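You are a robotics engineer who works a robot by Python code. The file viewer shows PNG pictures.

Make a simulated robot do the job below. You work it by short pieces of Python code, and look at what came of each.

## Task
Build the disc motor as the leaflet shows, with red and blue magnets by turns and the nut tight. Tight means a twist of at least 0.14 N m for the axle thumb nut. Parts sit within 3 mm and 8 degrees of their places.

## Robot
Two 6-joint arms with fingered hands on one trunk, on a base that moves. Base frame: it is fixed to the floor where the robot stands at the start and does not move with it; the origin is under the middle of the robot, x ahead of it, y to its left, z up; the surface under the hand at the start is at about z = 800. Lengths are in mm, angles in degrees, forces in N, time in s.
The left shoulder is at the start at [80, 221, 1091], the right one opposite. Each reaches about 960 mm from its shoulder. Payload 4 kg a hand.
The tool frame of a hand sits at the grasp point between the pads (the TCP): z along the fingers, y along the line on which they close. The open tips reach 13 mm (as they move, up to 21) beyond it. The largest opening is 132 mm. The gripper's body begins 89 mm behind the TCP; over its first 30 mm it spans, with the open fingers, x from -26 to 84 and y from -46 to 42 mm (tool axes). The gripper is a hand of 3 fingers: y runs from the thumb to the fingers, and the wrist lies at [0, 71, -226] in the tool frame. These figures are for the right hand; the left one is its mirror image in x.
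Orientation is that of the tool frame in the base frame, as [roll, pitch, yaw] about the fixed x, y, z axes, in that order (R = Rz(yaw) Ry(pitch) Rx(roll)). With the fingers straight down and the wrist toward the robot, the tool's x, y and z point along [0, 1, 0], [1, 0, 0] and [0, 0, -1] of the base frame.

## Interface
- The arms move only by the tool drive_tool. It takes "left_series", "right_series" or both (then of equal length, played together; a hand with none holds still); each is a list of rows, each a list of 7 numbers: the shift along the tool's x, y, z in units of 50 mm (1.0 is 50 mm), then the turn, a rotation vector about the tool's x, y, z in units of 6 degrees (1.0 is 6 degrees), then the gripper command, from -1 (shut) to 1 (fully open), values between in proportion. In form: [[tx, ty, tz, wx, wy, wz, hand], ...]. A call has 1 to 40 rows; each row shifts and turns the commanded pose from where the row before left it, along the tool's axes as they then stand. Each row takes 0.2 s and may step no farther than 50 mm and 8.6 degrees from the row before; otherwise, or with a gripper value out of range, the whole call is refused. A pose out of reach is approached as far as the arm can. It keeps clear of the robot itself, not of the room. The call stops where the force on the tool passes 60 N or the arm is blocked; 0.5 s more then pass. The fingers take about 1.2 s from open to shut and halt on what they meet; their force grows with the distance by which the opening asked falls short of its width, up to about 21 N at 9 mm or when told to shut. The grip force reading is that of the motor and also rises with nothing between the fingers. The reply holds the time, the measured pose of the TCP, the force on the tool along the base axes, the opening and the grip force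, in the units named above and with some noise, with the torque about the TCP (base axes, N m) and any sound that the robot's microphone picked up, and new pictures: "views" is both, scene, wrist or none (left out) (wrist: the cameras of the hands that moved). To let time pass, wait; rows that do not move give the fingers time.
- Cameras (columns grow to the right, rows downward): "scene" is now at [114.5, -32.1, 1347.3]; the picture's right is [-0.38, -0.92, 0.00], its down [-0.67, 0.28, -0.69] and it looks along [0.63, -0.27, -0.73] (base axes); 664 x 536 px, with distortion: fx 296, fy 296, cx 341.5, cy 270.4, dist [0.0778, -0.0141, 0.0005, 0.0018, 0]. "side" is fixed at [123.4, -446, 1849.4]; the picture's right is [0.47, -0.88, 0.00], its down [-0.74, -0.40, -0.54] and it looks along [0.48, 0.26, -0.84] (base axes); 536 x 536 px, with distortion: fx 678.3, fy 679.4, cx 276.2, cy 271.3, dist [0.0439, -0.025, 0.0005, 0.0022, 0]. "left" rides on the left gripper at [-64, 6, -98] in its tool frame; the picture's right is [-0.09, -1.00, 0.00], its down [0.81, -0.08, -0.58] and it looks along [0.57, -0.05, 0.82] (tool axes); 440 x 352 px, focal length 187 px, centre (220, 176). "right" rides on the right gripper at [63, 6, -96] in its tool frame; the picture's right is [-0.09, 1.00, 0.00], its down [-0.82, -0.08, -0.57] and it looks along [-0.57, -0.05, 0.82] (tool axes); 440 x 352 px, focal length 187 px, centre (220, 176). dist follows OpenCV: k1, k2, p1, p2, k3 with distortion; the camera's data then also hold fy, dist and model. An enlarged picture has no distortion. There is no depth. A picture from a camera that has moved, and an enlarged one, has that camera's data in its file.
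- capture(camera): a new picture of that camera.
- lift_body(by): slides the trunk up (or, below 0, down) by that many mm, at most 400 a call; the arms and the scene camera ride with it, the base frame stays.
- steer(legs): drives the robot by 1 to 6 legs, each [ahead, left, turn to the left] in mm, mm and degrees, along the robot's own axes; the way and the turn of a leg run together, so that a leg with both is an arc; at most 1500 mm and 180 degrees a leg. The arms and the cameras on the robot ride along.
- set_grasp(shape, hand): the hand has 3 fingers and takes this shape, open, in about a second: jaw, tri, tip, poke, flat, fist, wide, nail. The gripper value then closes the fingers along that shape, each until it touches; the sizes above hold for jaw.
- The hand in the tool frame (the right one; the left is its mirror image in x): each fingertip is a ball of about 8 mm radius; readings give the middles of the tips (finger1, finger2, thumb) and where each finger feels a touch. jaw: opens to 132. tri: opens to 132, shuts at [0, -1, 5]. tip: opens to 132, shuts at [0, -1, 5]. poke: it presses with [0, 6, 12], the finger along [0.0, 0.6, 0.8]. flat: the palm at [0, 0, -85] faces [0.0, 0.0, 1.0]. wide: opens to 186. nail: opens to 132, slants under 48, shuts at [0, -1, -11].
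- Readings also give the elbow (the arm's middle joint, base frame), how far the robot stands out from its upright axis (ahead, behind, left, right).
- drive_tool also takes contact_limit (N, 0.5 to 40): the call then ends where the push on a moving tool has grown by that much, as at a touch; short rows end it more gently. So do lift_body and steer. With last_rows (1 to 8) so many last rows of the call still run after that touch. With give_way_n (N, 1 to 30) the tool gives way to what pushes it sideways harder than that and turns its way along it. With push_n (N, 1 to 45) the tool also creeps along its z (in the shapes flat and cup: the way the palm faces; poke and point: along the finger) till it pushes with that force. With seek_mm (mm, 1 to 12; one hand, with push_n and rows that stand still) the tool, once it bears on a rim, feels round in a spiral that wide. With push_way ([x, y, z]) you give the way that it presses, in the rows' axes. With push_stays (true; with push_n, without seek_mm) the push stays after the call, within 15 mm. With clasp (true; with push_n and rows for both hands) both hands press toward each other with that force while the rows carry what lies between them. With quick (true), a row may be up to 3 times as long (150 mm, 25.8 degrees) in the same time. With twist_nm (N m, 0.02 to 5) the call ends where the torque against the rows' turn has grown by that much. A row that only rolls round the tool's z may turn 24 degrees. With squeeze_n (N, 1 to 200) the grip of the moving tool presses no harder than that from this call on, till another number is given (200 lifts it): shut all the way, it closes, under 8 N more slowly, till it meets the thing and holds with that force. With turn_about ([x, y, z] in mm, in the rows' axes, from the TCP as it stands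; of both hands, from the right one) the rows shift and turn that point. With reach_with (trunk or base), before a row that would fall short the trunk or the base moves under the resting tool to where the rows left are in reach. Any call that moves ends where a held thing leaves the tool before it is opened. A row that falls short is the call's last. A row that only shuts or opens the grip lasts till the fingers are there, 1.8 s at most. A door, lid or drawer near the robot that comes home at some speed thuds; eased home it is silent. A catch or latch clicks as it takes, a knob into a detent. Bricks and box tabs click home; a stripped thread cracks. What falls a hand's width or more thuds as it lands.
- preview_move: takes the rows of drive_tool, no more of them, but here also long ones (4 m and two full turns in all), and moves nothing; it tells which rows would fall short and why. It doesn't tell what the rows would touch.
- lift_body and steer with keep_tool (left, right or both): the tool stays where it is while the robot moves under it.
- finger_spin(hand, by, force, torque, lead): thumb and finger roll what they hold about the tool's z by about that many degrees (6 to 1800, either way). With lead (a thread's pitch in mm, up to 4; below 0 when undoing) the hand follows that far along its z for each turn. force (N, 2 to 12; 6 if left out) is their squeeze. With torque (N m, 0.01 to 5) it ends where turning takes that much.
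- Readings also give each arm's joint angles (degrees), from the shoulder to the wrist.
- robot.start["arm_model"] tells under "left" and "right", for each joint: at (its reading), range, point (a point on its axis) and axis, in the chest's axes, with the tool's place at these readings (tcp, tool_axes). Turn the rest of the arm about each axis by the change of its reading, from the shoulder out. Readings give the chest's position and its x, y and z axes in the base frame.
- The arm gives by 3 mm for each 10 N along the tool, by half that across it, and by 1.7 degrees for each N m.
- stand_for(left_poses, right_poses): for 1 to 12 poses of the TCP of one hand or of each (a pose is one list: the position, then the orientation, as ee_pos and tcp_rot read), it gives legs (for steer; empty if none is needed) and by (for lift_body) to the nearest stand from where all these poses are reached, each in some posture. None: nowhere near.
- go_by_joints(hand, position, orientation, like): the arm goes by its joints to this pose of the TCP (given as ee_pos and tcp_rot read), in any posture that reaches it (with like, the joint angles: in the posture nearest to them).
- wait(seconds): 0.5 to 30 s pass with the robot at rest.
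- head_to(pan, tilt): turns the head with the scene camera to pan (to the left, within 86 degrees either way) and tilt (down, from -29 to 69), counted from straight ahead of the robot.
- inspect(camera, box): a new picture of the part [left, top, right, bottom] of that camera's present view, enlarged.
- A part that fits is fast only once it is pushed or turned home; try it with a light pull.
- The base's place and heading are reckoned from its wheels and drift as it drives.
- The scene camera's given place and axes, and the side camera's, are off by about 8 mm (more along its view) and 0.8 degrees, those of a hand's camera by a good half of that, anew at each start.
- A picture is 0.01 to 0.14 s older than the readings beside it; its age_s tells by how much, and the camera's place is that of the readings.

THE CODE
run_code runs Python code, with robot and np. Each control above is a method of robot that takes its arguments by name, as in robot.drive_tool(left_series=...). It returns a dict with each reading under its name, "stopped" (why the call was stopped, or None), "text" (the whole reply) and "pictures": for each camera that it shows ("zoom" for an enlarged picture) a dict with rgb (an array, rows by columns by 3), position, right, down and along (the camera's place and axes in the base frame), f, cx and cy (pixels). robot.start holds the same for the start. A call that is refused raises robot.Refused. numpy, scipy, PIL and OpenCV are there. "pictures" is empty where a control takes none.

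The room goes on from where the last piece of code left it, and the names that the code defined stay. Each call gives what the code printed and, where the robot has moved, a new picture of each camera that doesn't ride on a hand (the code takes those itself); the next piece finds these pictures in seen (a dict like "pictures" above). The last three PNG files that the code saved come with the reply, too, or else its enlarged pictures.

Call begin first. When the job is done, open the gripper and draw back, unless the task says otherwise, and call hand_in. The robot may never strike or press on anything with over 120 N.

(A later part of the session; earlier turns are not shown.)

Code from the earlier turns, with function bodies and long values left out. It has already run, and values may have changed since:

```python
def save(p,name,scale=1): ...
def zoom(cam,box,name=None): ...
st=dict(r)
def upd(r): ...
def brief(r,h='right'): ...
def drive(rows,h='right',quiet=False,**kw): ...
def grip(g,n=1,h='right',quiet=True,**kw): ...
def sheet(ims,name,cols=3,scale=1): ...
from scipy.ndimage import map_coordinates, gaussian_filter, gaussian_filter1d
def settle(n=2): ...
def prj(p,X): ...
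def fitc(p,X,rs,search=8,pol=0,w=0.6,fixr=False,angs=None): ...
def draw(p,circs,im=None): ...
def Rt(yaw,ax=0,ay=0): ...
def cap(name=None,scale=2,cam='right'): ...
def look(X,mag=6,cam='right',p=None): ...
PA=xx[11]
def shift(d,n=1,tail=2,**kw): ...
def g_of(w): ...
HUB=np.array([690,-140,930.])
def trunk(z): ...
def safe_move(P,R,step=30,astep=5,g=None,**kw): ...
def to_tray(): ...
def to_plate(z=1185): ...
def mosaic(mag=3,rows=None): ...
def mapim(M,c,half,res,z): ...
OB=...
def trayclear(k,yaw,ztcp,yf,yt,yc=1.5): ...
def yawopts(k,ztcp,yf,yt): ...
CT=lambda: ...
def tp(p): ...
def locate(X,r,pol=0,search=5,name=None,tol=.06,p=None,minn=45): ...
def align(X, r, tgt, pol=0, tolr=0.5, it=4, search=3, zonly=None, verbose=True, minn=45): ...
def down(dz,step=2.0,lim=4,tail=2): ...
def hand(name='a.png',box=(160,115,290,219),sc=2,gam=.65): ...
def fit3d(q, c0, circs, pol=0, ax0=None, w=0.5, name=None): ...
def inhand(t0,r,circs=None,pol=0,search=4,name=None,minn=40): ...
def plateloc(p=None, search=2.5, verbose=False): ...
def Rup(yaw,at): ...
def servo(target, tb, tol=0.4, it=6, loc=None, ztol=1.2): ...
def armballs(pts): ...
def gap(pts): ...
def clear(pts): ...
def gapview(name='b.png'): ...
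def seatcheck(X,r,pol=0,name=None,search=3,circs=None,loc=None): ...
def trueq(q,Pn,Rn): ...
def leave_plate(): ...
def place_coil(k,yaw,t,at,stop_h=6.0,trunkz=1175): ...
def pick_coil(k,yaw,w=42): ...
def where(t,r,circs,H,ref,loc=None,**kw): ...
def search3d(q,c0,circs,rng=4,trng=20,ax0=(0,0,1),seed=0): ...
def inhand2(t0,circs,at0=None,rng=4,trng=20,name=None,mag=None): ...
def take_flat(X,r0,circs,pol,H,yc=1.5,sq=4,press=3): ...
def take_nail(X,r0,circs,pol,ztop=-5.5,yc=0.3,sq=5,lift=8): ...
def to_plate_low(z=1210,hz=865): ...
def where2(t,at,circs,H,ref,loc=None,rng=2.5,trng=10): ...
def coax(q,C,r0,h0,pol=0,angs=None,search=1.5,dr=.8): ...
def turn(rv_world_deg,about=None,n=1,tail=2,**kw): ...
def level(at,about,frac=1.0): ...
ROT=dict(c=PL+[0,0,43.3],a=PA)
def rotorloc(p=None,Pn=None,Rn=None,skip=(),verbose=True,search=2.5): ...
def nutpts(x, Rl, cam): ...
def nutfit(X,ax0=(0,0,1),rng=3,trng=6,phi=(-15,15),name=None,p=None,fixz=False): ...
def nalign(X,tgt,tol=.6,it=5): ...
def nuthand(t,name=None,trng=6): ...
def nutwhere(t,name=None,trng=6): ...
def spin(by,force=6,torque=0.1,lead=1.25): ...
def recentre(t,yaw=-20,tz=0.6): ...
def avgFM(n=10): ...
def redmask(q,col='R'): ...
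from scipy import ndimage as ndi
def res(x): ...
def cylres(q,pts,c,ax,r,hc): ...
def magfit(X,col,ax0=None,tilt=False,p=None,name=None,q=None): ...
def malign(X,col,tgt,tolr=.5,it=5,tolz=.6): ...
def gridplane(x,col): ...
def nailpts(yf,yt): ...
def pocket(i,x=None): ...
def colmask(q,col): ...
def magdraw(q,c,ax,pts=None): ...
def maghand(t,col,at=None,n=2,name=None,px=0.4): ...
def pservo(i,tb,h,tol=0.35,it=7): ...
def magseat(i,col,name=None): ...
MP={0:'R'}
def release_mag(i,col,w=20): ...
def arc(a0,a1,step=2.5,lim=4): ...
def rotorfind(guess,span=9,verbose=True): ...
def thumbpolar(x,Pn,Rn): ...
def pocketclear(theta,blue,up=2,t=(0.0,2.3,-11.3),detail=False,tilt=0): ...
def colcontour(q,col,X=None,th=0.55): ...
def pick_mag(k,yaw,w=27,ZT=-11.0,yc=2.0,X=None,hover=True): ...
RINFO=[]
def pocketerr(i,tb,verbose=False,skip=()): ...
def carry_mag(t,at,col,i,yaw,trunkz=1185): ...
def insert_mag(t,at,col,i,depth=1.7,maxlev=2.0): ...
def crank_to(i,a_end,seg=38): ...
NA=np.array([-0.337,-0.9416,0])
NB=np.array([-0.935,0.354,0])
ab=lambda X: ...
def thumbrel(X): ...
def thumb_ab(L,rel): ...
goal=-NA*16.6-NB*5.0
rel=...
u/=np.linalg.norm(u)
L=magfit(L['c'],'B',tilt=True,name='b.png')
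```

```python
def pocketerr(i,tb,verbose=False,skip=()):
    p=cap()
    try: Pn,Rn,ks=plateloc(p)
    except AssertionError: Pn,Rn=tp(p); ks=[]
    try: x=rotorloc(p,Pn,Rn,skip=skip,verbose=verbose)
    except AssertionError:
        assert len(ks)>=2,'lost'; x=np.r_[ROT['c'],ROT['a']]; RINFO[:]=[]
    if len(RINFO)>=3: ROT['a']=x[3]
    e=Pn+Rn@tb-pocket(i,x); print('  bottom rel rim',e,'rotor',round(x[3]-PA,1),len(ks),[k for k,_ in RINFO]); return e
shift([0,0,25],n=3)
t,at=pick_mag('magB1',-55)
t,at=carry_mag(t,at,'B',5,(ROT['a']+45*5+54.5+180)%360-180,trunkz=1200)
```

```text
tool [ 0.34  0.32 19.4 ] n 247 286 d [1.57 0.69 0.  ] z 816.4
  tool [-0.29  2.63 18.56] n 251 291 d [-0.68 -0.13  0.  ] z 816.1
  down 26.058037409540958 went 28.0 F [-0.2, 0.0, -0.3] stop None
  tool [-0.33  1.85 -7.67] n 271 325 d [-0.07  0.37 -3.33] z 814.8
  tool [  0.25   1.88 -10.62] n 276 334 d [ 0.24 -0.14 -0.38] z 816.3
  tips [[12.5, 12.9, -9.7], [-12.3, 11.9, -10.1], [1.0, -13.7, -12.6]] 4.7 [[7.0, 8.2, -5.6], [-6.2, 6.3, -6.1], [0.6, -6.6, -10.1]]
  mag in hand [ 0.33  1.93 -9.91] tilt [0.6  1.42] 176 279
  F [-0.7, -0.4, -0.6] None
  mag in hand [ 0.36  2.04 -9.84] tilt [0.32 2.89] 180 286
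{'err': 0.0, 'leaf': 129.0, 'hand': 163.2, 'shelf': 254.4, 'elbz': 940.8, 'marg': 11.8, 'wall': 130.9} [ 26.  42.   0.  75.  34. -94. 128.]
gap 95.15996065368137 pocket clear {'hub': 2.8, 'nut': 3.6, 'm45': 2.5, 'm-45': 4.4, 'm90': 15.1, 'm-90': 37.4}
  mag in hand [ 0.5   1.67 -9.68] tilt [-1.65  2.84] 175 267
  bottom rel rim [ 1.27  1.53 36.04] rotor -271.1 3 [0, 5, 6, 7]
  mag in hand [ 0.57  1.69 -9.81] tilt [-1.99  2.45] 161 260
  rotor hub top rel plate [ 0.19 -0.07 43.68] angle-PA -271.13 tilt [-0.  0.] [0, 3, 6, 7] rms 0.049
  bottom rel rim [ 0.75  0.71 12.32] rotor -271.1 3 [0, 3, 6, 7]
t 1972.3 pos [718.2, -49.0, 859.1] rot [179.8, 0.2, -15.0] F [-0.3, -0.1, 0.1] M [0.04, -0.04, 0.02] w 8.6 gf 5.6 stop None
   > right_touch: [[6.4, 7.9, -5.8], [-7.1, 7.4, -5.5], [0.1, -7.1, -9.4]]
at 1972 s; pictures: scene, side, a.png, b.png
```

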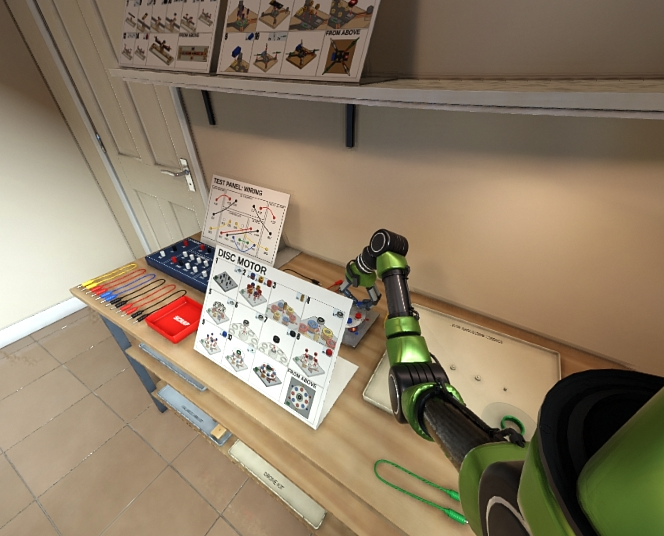

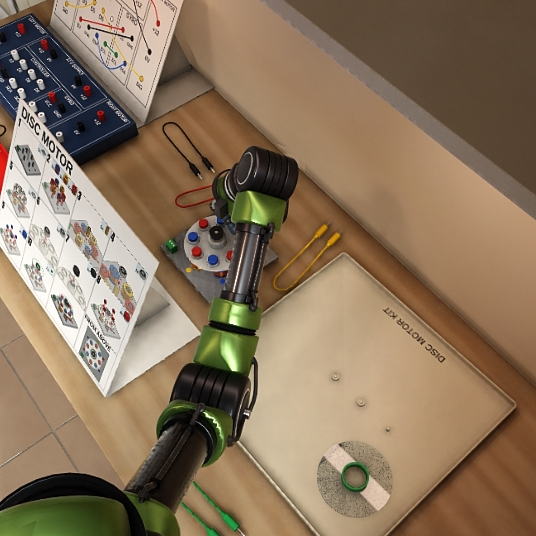

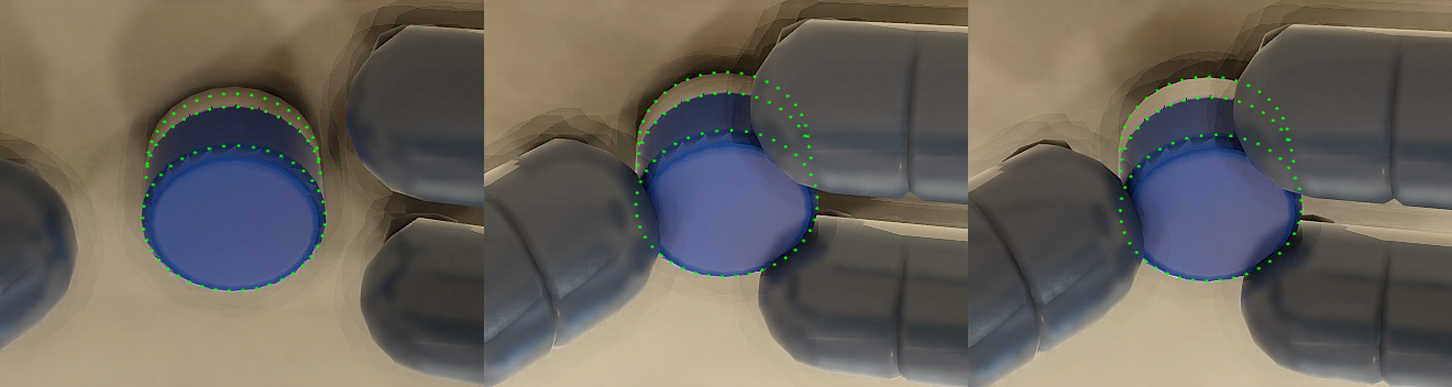

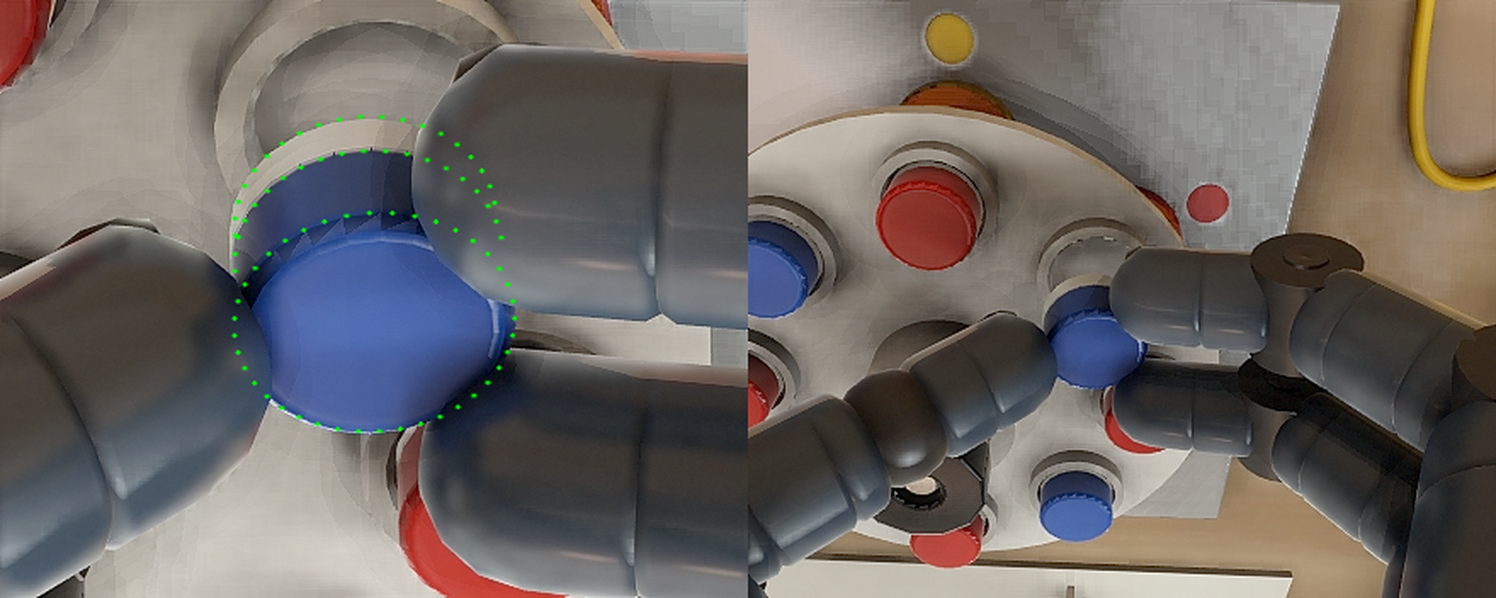

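```python
e,F=insert_mag(t,at,'B',5); brief(st)
if e[2]<-1.2 and np.linalg.norm(e[:2])<1.0: release_mag(5,'B',w=17)
```

```text
bottom rel rim [ 0.11 -0.15 12.34] rotor -271.1 3 [0, 3, 5, 7]
  mag in hand [ 0.54  1.7  -9.74] tilt [-1.86  2.56] 143 254
  bottom rel rim [-0.27  0.6   3.43] rotor -271.1 3 [0, 3, 7]
  bottom rel rim [-0.55  0.28  2.57] rotor -271.1 3 [0, 3, 7]
  bottom rel rim [0.74 0.02 2.21] rotor -271.1 3 [0, 3, 7]
  bottom rel rim [-0.34 -0.6   2.38] rotor -271.1 3 [0, 3, 7]
  mag in hand [ 0.49  2.12 -9.78] tilt [-1.44  3.5 ] 136 239
  bottom rel rim [ 0.09 -0.    1.63] rotor -271.1 3 [0, 3, 6, 7]
  step 0 F [ 0.17  0.09 -0.17]
  mag in hand [ 0.43  2.12 -9.72] tilt [-1.64  3.48] 146 247
  bottom rel rim [-0.13 -0.42 -0.22] rotor -271.1 2 [0, 3, 6, 7]
  step 1 F [ 0.18 -0.12 -0.03]
  mag in hand [ 0.37  2.12 -9.63] tilt [-1.46  3.47] 149 255
  bottom rel rim [-0.64  0.24 -1.12] rotor -271.1 3 [0, 3, 6, 7]
  step 2 F [-0.26 -0.12 -0.02]
  mag in hand [ 0.29  1.89 -8.25] tilt [0.26 6.78] 138 250
  bottom rel rim [-0.62  0.05 -3.18] rotor -270.4 3 [0, 6, 7]
  step 3 F [-0.18  0.2   0.39]
t 1980.1 pos [718.2, -50.4, 845.2] rot [178.8, 1.0, -15.0] F [-0.1, -0.8, 0.9] M [-0.02, 0.01, 0.02] w 8.4 gf 3.8 stop None
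   > right_touch: [[7.4, 8.7, -4.1], [-7.3, 7.5, -4.0], [0.3, -6.0, -9.5]]
  F [-0.1, -0.6, -0.2]
  seat 5 B top rel rim [-0.1  -0.19  6.75] free fit [-0.08 -0.18  6.86] tilt [-0.61  0.39] 240 287 rotor -270.7 ['Yf', 'Bl', 'Rr']
at 1986 s; pictures: scene, side, a.png, b.png
```

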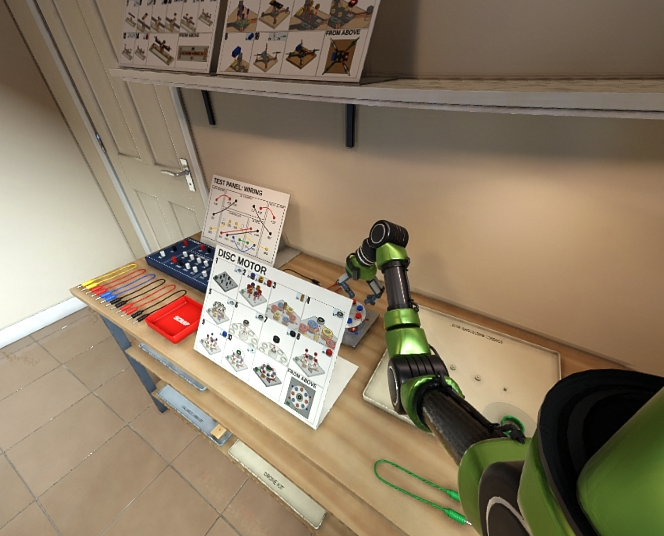

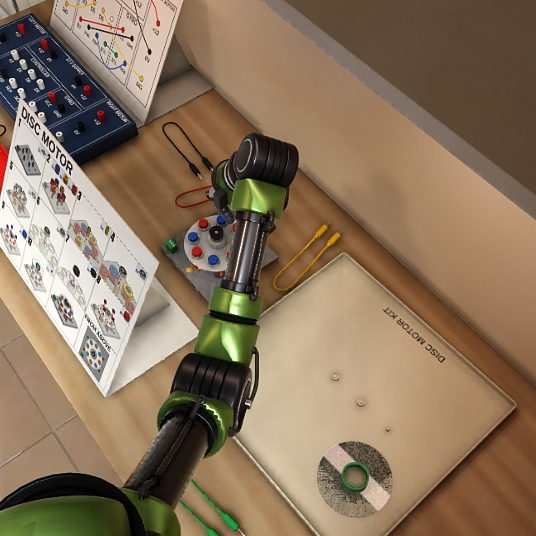

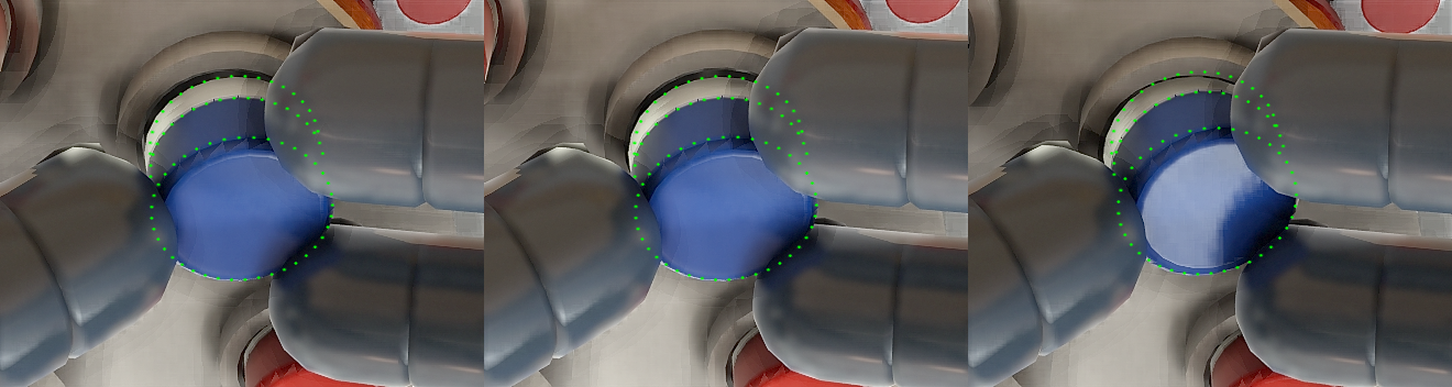

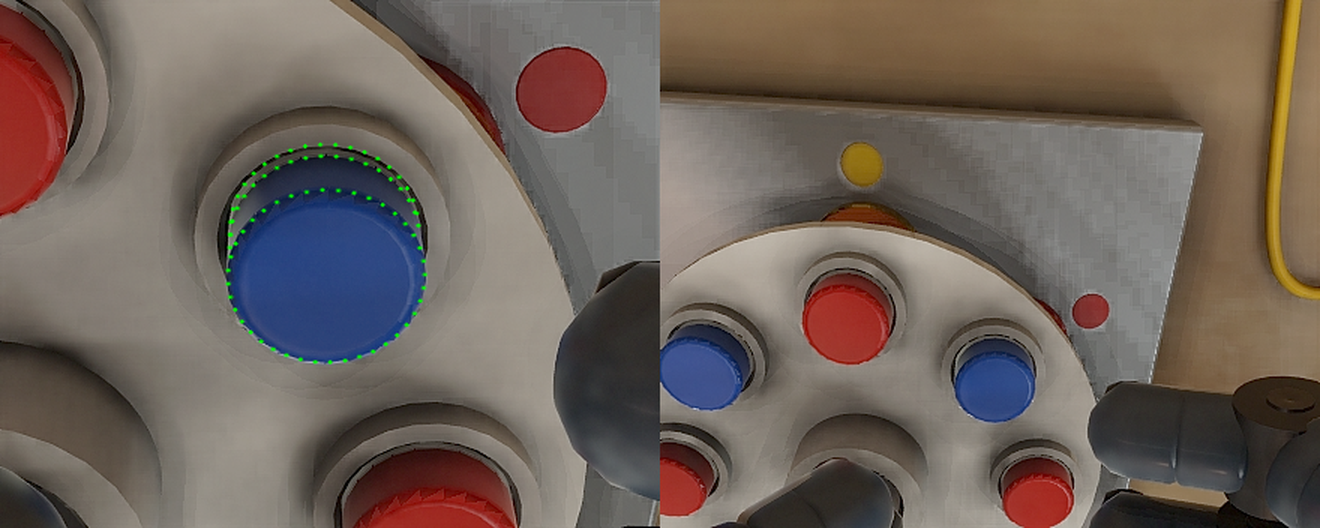

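```python
safe_move([735,-20,898],Rt(-15),step=10,astep=3); grip(1,3); settle(3)
x,Pn,Rn=rotorfind(PA-270.7); 
for i in sorted(MP): L=magseat(i,MP[i])
hand('a.png',box=(130,85,310,229),gam=.8)
safe_move(HUB+[0,-60,0],Rt(-30)); settle()
S=cap(cam='scene'); save(S,'b.png')
q=zoom('scene',[185,310,345,420]); save(q,'c.png',2)
```

```text
rotor hub top rel plate [ 0.27 -0.14 43.66] angle-PA -270.72 tilt [0.03 0.05] [0, 1, 3, 5, 6, 7] rms 0.046
  seat 0 R top rel rim [-0.04  0.35  6.83] free fit [-0.08  0.35  6.78] tilt [-0.13 -0.44] 234 270 rotor -270.7 ['Yf', 'Bl', 'Rr']
  seat 1 B top rel rim [0.24 0.1  7.46] free fit [-0.65  0.67  6.14] tilt [ 2.04 -1.46] 195 212 rotor -270.7 ['Yf', 'Bl', 'Rr']
  seat 2 R top rel rim [-1.46  0.92  5.68] free fit [-1.47  0.93  5.47] tilt [ 1.42 -0.38] 148 209 rotor -270.7 ['Yf', 'Bl', 'Rr']
  seat 3 B top rel rim [ 0.38 -0.11  7.49] free fit [-0.55 -0.01  6.34] tilt [ 2.2  -0.71] 192 208 rotor -270.7 ['Yf', 'Bl', 'Rr']
  seat 4 R top rel rim [-0.23 -0.11  6.62] free fit [-0.48 -0.13  6.18] tilt [1.39 0.05] 222 242 rotor -270.7 ['Bl', 'Rr']
  seat 5 B top rel rim [-0.21 -0.26  6.59] free fit [-0.42 -0.18  5.73] tilt [4.25 2.96] 196 249 rotor -270.7 ['Yf', 'Bl', 'Rr']
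  seat 6 R top rel rim [-0.   -0.06  7.35] free fit [ 0.09 -0.08  7.42] tilt [ 0.9  -0.24] 256 287 rotor -270.7 ['Yf', 'Bl', 'Rr']
  seat 7 B top rel rim [-0.22  0.41  6.45] free fit [-0.22  0.45  6.51] tilt [-0.18  0.93] 234 267 rotor -270.7 ['Yf', 'Bl', 'Rr']
at 1992 s; pictures: scene, side, a.png, b.png, c.png
```

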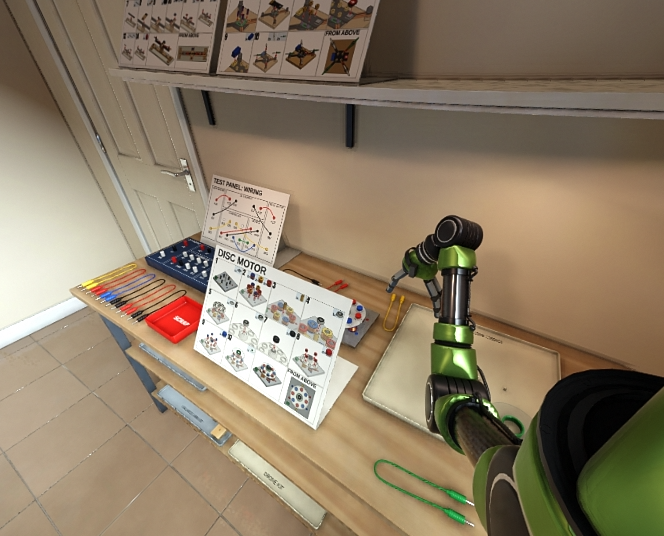

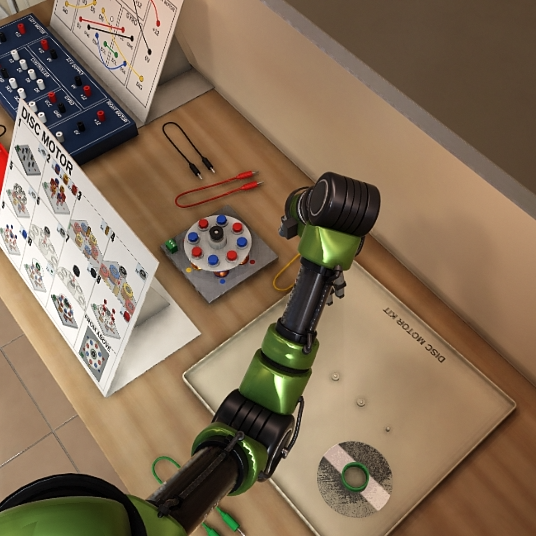

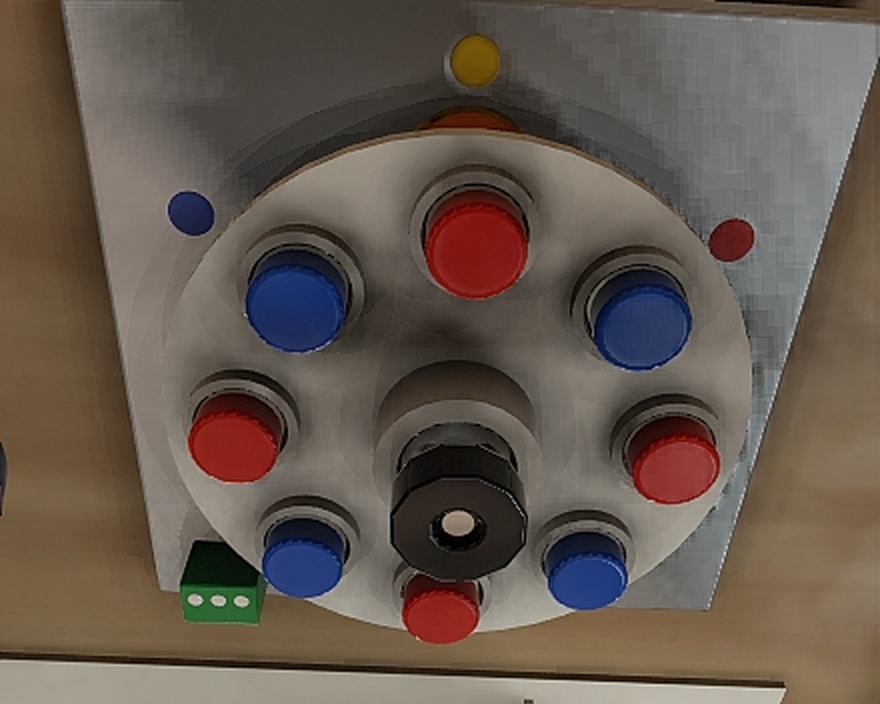

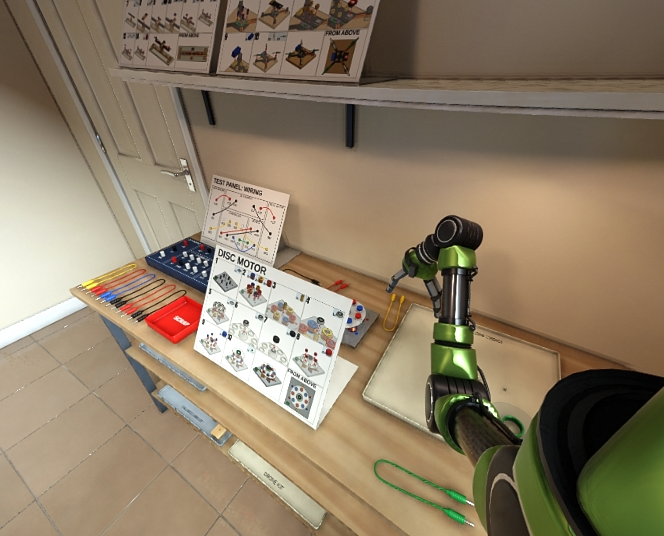

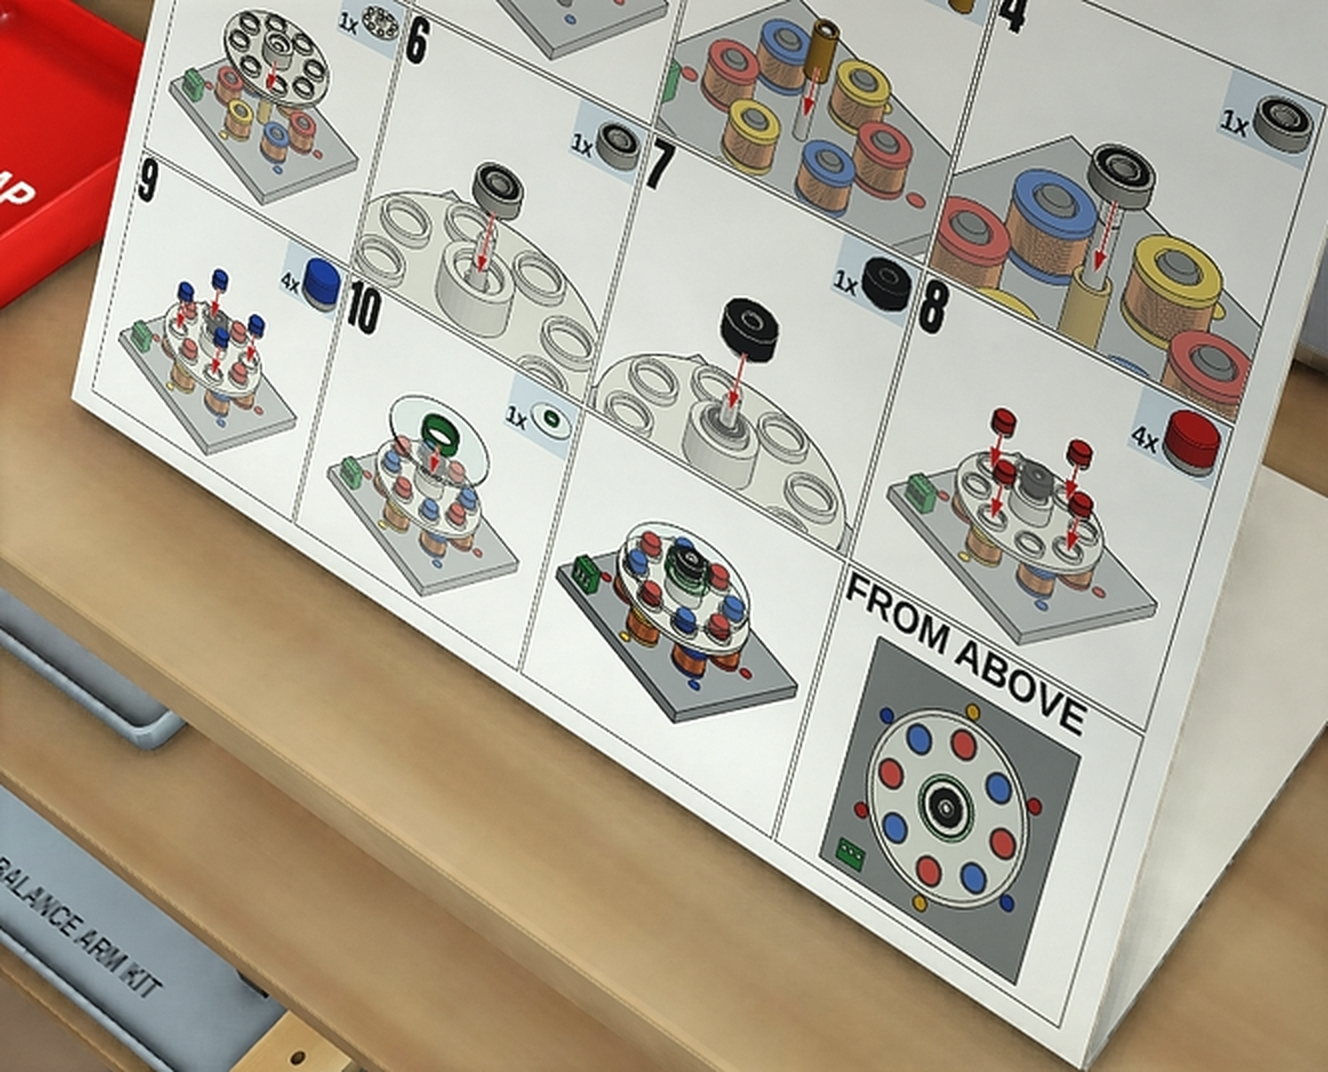

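```python
grip(g_of(70),2); trunk(1390)
yawopts('cover',815,34,34)
VW=[]
for d in ([0,0,0],[-15,40,0],[15,-35,0],[0,0,30]):
    safe_move(np.array([445,-407,850])+d,Rt(-70),step=20); settle(3); p=cap(); VW.append(look([445,-407,812],3.5,p=p))
sheet([(255*(q['rgb']/255.)**.7).astype(np.uint8) for q in VW],'a.png',2,1.6); save(p,'b.png',2)
```

```text
cover [(-100, 31.4, 265), (-90, 33.3, 269), (-80, 37.6, 276), (-70, 35.7, 272), (-60, 30.8, 264), (-50, 27.4, 259), (-40, 25.6, 257), (-30, 25.1, 257)]
at 2008 s; pictures: scene, side, a.png, b.png
```

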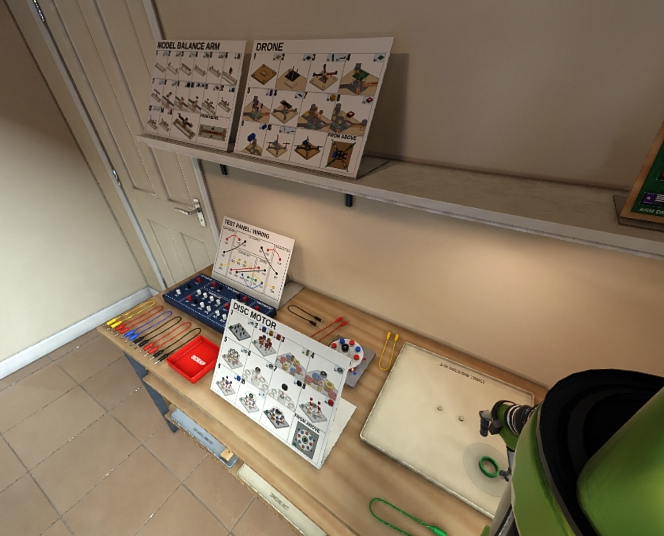

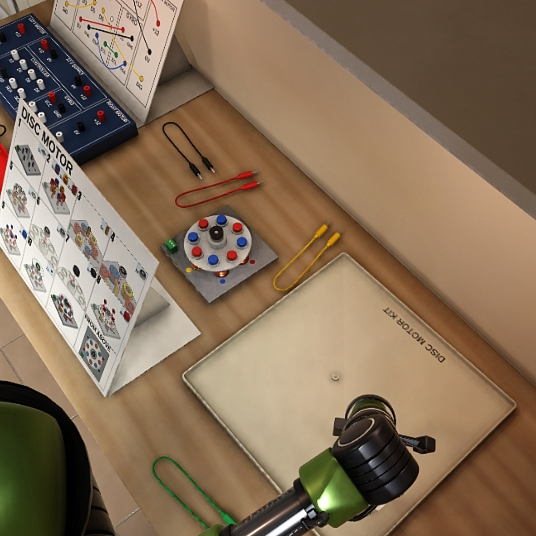

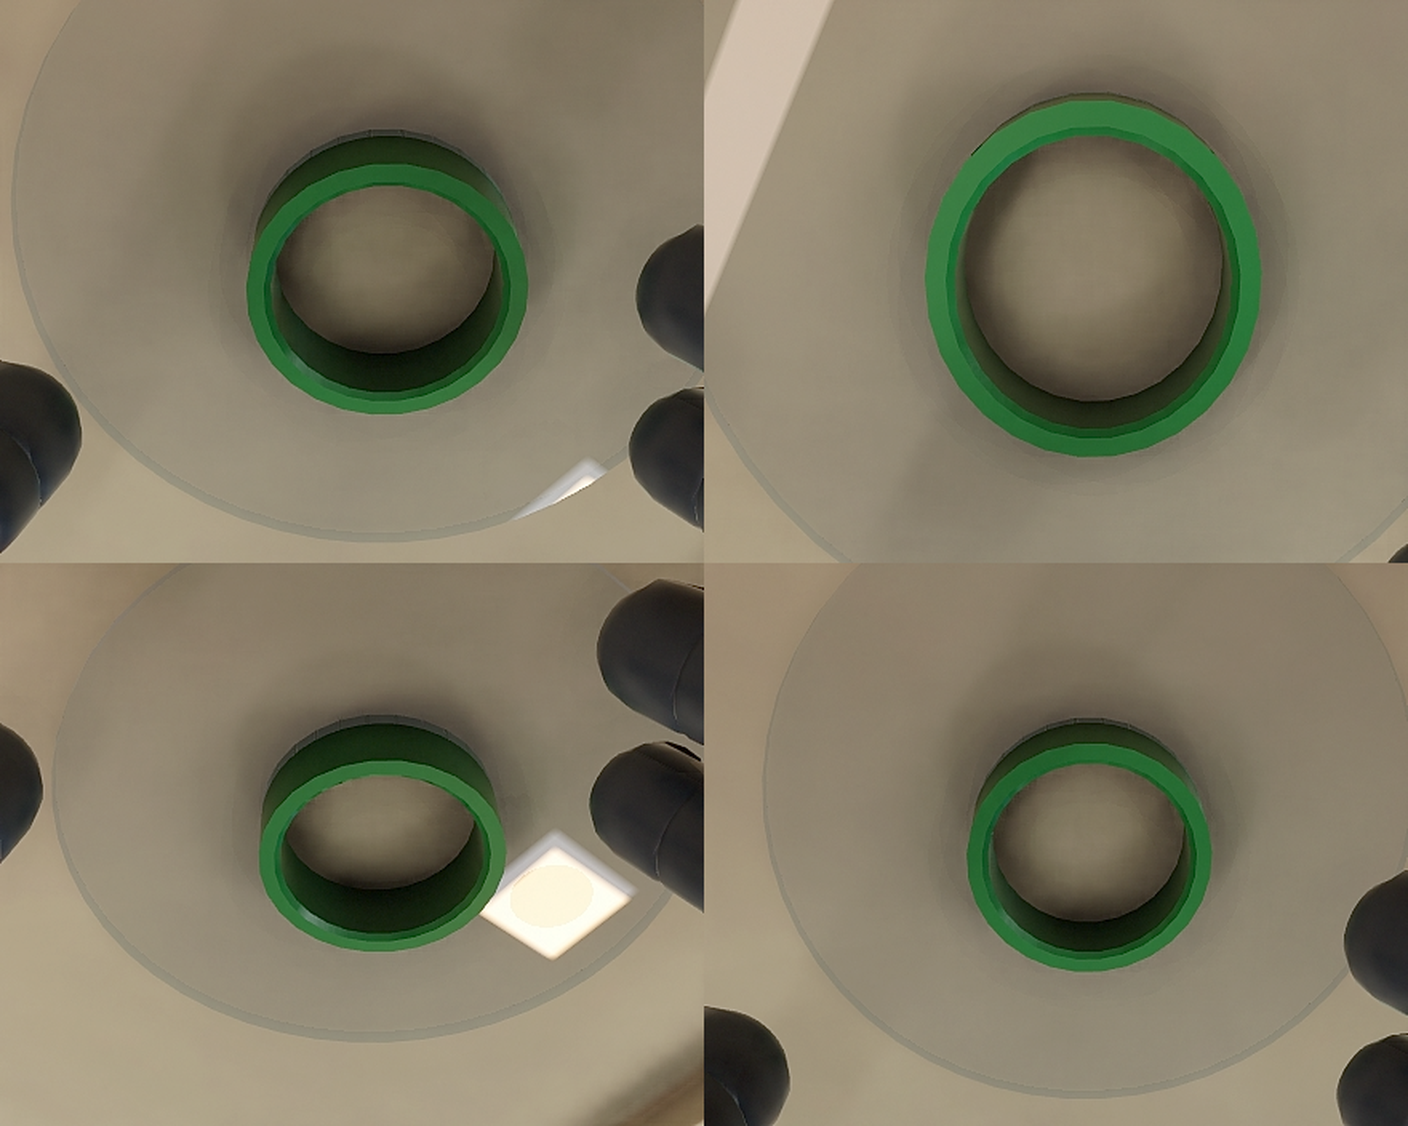

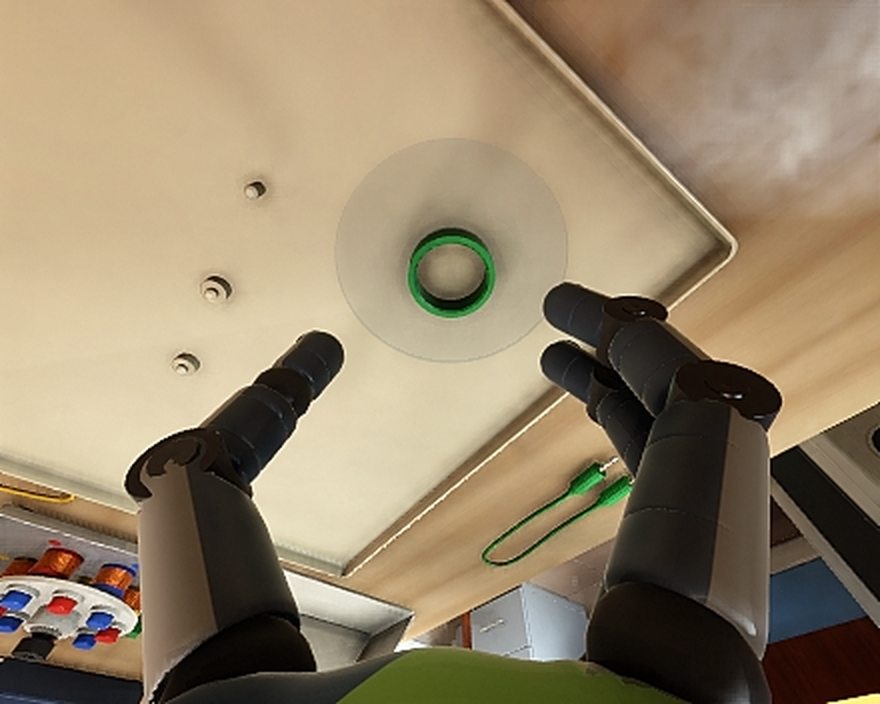

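```python
for z in (815,817,819,821):
    cs=[]
    for q in VW:
        f=fitc(q,np.array([445,-407,z]),np.arange(19.6,22,.2),7,1); cs.append([*f['c'][:2],f['r'],f['n']])
    cs=np.array(cs); print(z,cs[:,:2].std(0),cs[:,:2].mean(0),cs[:,2],cs[:,3])
z=817.5; ims=[]
for q in (VW[0],VW[2]):
    f=fitc(q,np.array([445,-407,z]),np.arange(19.6,22,.2),7,1); c=f['c']; ro=f['r']
    im=gaussian_filter(np.sqrt(q['rgb'].astype(np.float32)),(.7,.7,0)); dirc=q['position'][:2]-c[:2]; a0=np.arctan2(dirc[1],dirc[0]); aa=a0+np.linspace(-.5,.5,31)
    def prof(fn,ss):
        v=np.array([[ndi.map_coordinates(im[...,k],(prj(q,fn(s))-.5)[:,::-1].T,order=1).mean() for k in range(3)] for s in ss]); g=np.linalg.norm(np.gradient(v,axis=0),axis=1)
        pk=[i for i in range(1,len(g)-1) if g[i]>g[i-1] and g[i]>=g[i+1] and g[i]>0.25*g.max()]; return [(round(float(ss[i]),1),round(float(g[i]),2)) for i in pk]
    U=lambda aa: np.c_[np.cos(aa),np.sin(aa),0*aa]
    print('ro',ro,'outer wall h',prof(lambda h:c+U(aa)*ro-[0,0,h],np.arange(2,18,.1)))
    print('far top radii',prof(lambda r:c+U(aa+np.pi)*r,np.arange(15,20,.05)),'near',prof(lambda r:c+U(aa)*r,np.arange(15,20,.05)))
    print('inner wall h (r17.4)',prof(lambda h:c+U(aa+np.pi)*17.4-[0,0,h],np.arange(3,18,.1)))
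    ims.append(draw(q,[(c,ro),(c-[0,0,10],ro),(c,18.2),(c-[0,0,12],17.4),(c-[0,0,10],57)]))
sheet(ims,'a.png',2,1.8)
```

```text
815 [0.48 0.49] [ 439.49 -406.75] [21.36 21.38 21.36 21.33] [82. 89. 69. 80.]
817 [0.47 0.59] [ 439.81 -407.71] [21.07 21.08 21.05 21.08] [82. 89. 69. 80.]
819 [0.52 0.89] [ 440.14 -408.66] [20.76 20.77 20.74 20.83] [82. 89. 69. 79.]
821 [0.62 1.25] [ 440.46 -409.62] [20.46 20.47 20.43 20.58] [82. 89. 69. 79.]
ro 20.987708474252738 outer wall h [(10.8, 0.39), (13.7, 0.22)]
far top radii [(16.4, 0.13), (16.9, 0.49), (18.6, 0.35)] near [(17.7, 0.49), (18.3, 0.17)]
inner wall h (r17.4) [(12.7, 0.47)]
ro 20.97219635797981 outer wall h [(10.7, 0.57), (13.6, 0.31)]
far top radii [(16.1, 0.1), (16.7, 0.36), (18.7, 0.32)] near [(17.8, 0.28)]
inner wall h (r17.4) [(12.8, 0.43), (15.0, 0.14)]
at 2008 s; pictures: a.png
```

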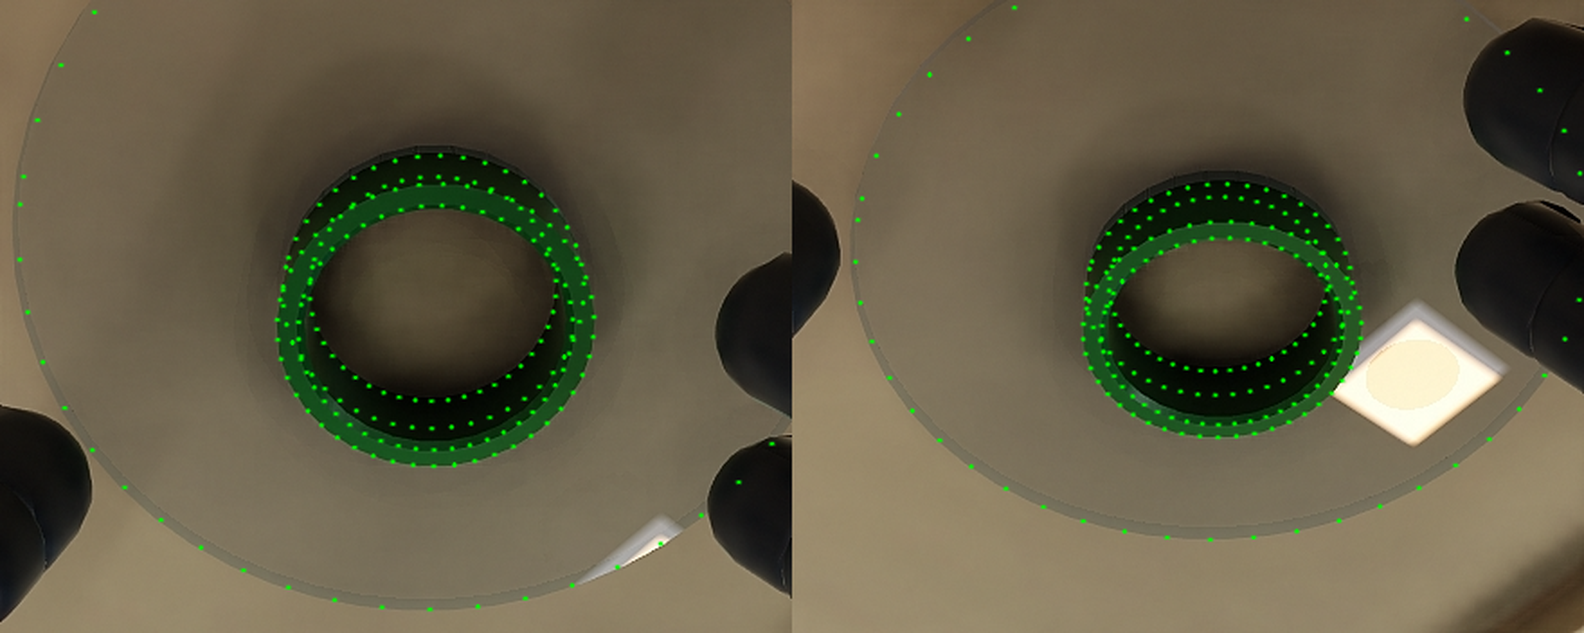

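```python
CR_=20.8
r=grip(g_of(47),2,squeeze_n=7); r=settle(2); print(r['right_fingertips'])
XC=np.array([440.1,-408.5,818.8]); safe_move(XC+[0,0,14],Rt(-55),step=12); settle(3)
L=align(XC,CR_,(0,1.3,None),pol=1,tolr=.7)
r=down(L['t'][2]+11.5-4,2.5,lim=3.5); assert not r['stopped']
L=align(L['c'],CR_,(0,1.3,-11.6),pol=1,tolr=.6,it=6); r=settle(4); print(r.get('right_mean force'),r.get('right_touch'),r['right_fingertips'])
hand('a.png',box=(140,110,310,246))
```

```text
[[12.9, 31.3, -10.9], [-12.3, 30.8, -9.9], [0.6, -32.4, -12.0]]
  tool [-0.13 -0.48 14.48] n 80 d [1.37 1.11 0.  ]
  tool [ 0.19  0.68 14.3 ] n 81 d [0.6  0.22 0.  ]
  down 21.803662236120562 went 22.1 F [-0.1, -0.3, 0.9] stop None
  tool [-0.33  0.19 -7.38] n 78 d [ 0.72  0.91 -4.22]
  tool [ -0.32   1.97 -11.53] n 75 d [-0.74 -0.12 -0.06]
  tool [  0.15   0.64 -11.62] n 78 d [0.63 0.25 0.02]
  tool [  0.82   1.56 -11.78] n 74 d [ 0.25 -0.82  0.18]
  tool [ -0.59   1.56 -11.85] n 74 d [-0.54  0.34  0.25]
  tool [ -0.47   1.11 -11.98] n 78 d [-0.11  0.49  0.38]
[0.14, -0.08, -0.15] None [[12.9, 31.3, -10.9], [-12.3, 30.8, -9.9], [0.6, -32.4, -12.0]]
at 2020 s; pictures: scene, side, a.png
```

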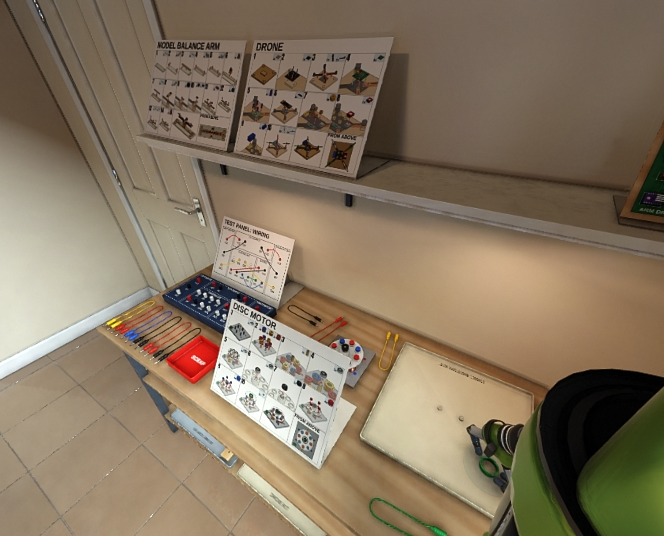

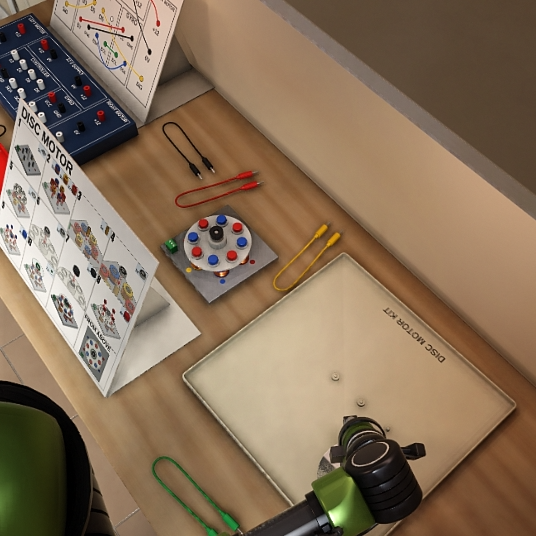

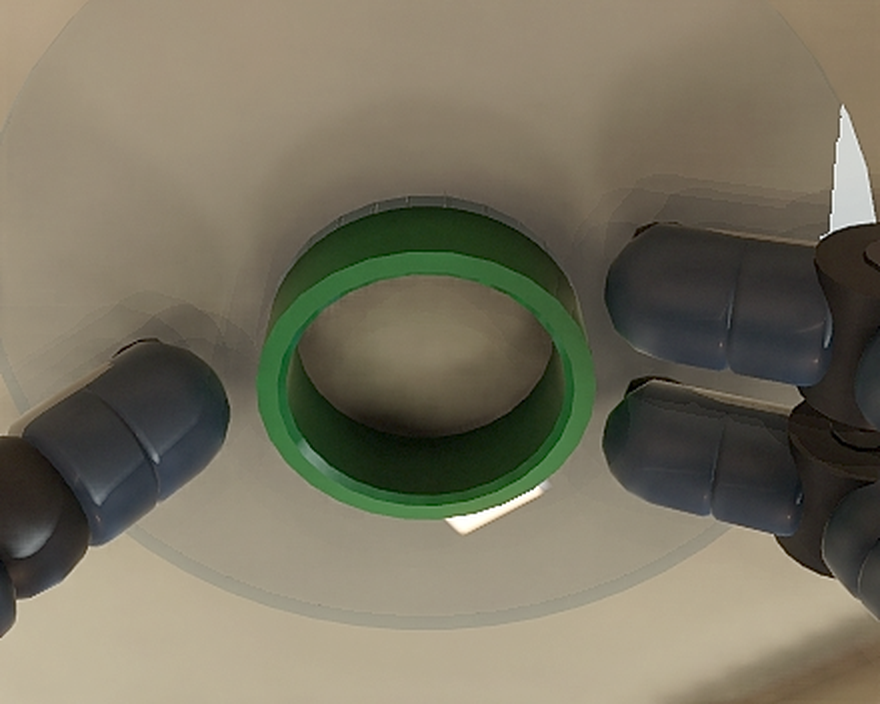

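```python
CC=[(20.8,0),(18.45,0),(17.25,-12.9),(20.8,-10.65)]
def covhand(t,at=None,name=None,n=1):
    o=[]
    for i in range(n):
        p=cap(); P,R=tp(p); X=P+R@np.array(t,float); q=look(X-[0,0,4],3.3,p=p); P,R=tp(q); ax0=R@np.array(at if at is not None else [0,0,-1.])
        best=search3d(q,X,[(20.8,0),(18.45,0)],2.0,5,ax0,seed=i)
        c,ax,info=fit3d(q,best[0],CC,ax0=best[1],w=.45,name=name); o.append(np.r_[R.T@(c-P),R.T@ax])
    o=np.mean(o,0); print('  cover in hand',o[:3],'tilt tool',np.degrees(o[3:5]),'world',np.degrees((R@o[3:])[:2]),info); return o[:3],o[3:]/np.linalg.norm(o[3:]),q
t0,at0,_=covhand(L['t'],n=2)
r=drive([[0,0,0,0,0,0,-1]]*4,squeeze_n=7); print(r['right_fingertips'])
t,at,_=covhand(t0,at0,n=2)
r=shift([0,0,8],n=5,tail=4); brief(r); print(r.get('right_mean force')); t,at,_=covhand(t,at,n=2)
r=upd(robot.wait(seconds=4)); print(r.get('right_mean force')); t,at,q=covhand(t,at,name='a.png',n=2)
```

```text
cover in hand [ -0.39   1.13 -12.06] tilt tool [-0.2   0.07] world [-0.05  0.11] (235, 0.072)
t 2021.4 pos [441.9, -409.0, 806.5] rot [179.9, 0.1, -55.3] F [-0.4, -0.7, 0.1] M [-0.03, 0.01, -0.01] w 34.9 gf 7.2 stop None
   > right_touch: [[8.3, 20.6, -8.7], [-9.2, 19.6, -11.1], [0.4, -19.1, -12.2]]
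[[12.5, 24.6, -11.0], [-12.5, 26.5, -11.0], [0.1, -26.5, -12.3]]
  cover in hand [ -0.47   1.15 -12.45] tilt tool [-0.06  0.6 ] world [-0.39 -0.29] (214, 0.079)
t 2023.3 pos [440.2, -408.9, 815.6] rot [179.9, 0.1, -55.3] F [0.8, -0.2, -0.5] M [0.01, -0.02, -0.01] w 34.8 gf 6.9 stop None
   > right_touch: [[7.8, 19.6, -8.0], [-8.5, 19.5, -10.9], [1.3, -19.0, -12.5]]
[-0.04, 0.05, 0.16]
  cover in hand [ -0.54   1.08 -12.39] tilt tool [0.17 0.64] world [-0.34 -0.45] (210, 0.077)
[0.16, -0.05, -0.36]
  cover in hand [ -0.36   1.18 -12.64] tilt tool [0.04 0.78] world [-0.54 -0.41] (210, 0.073)
at 2027 s; pictures: scene, side, a.png
```

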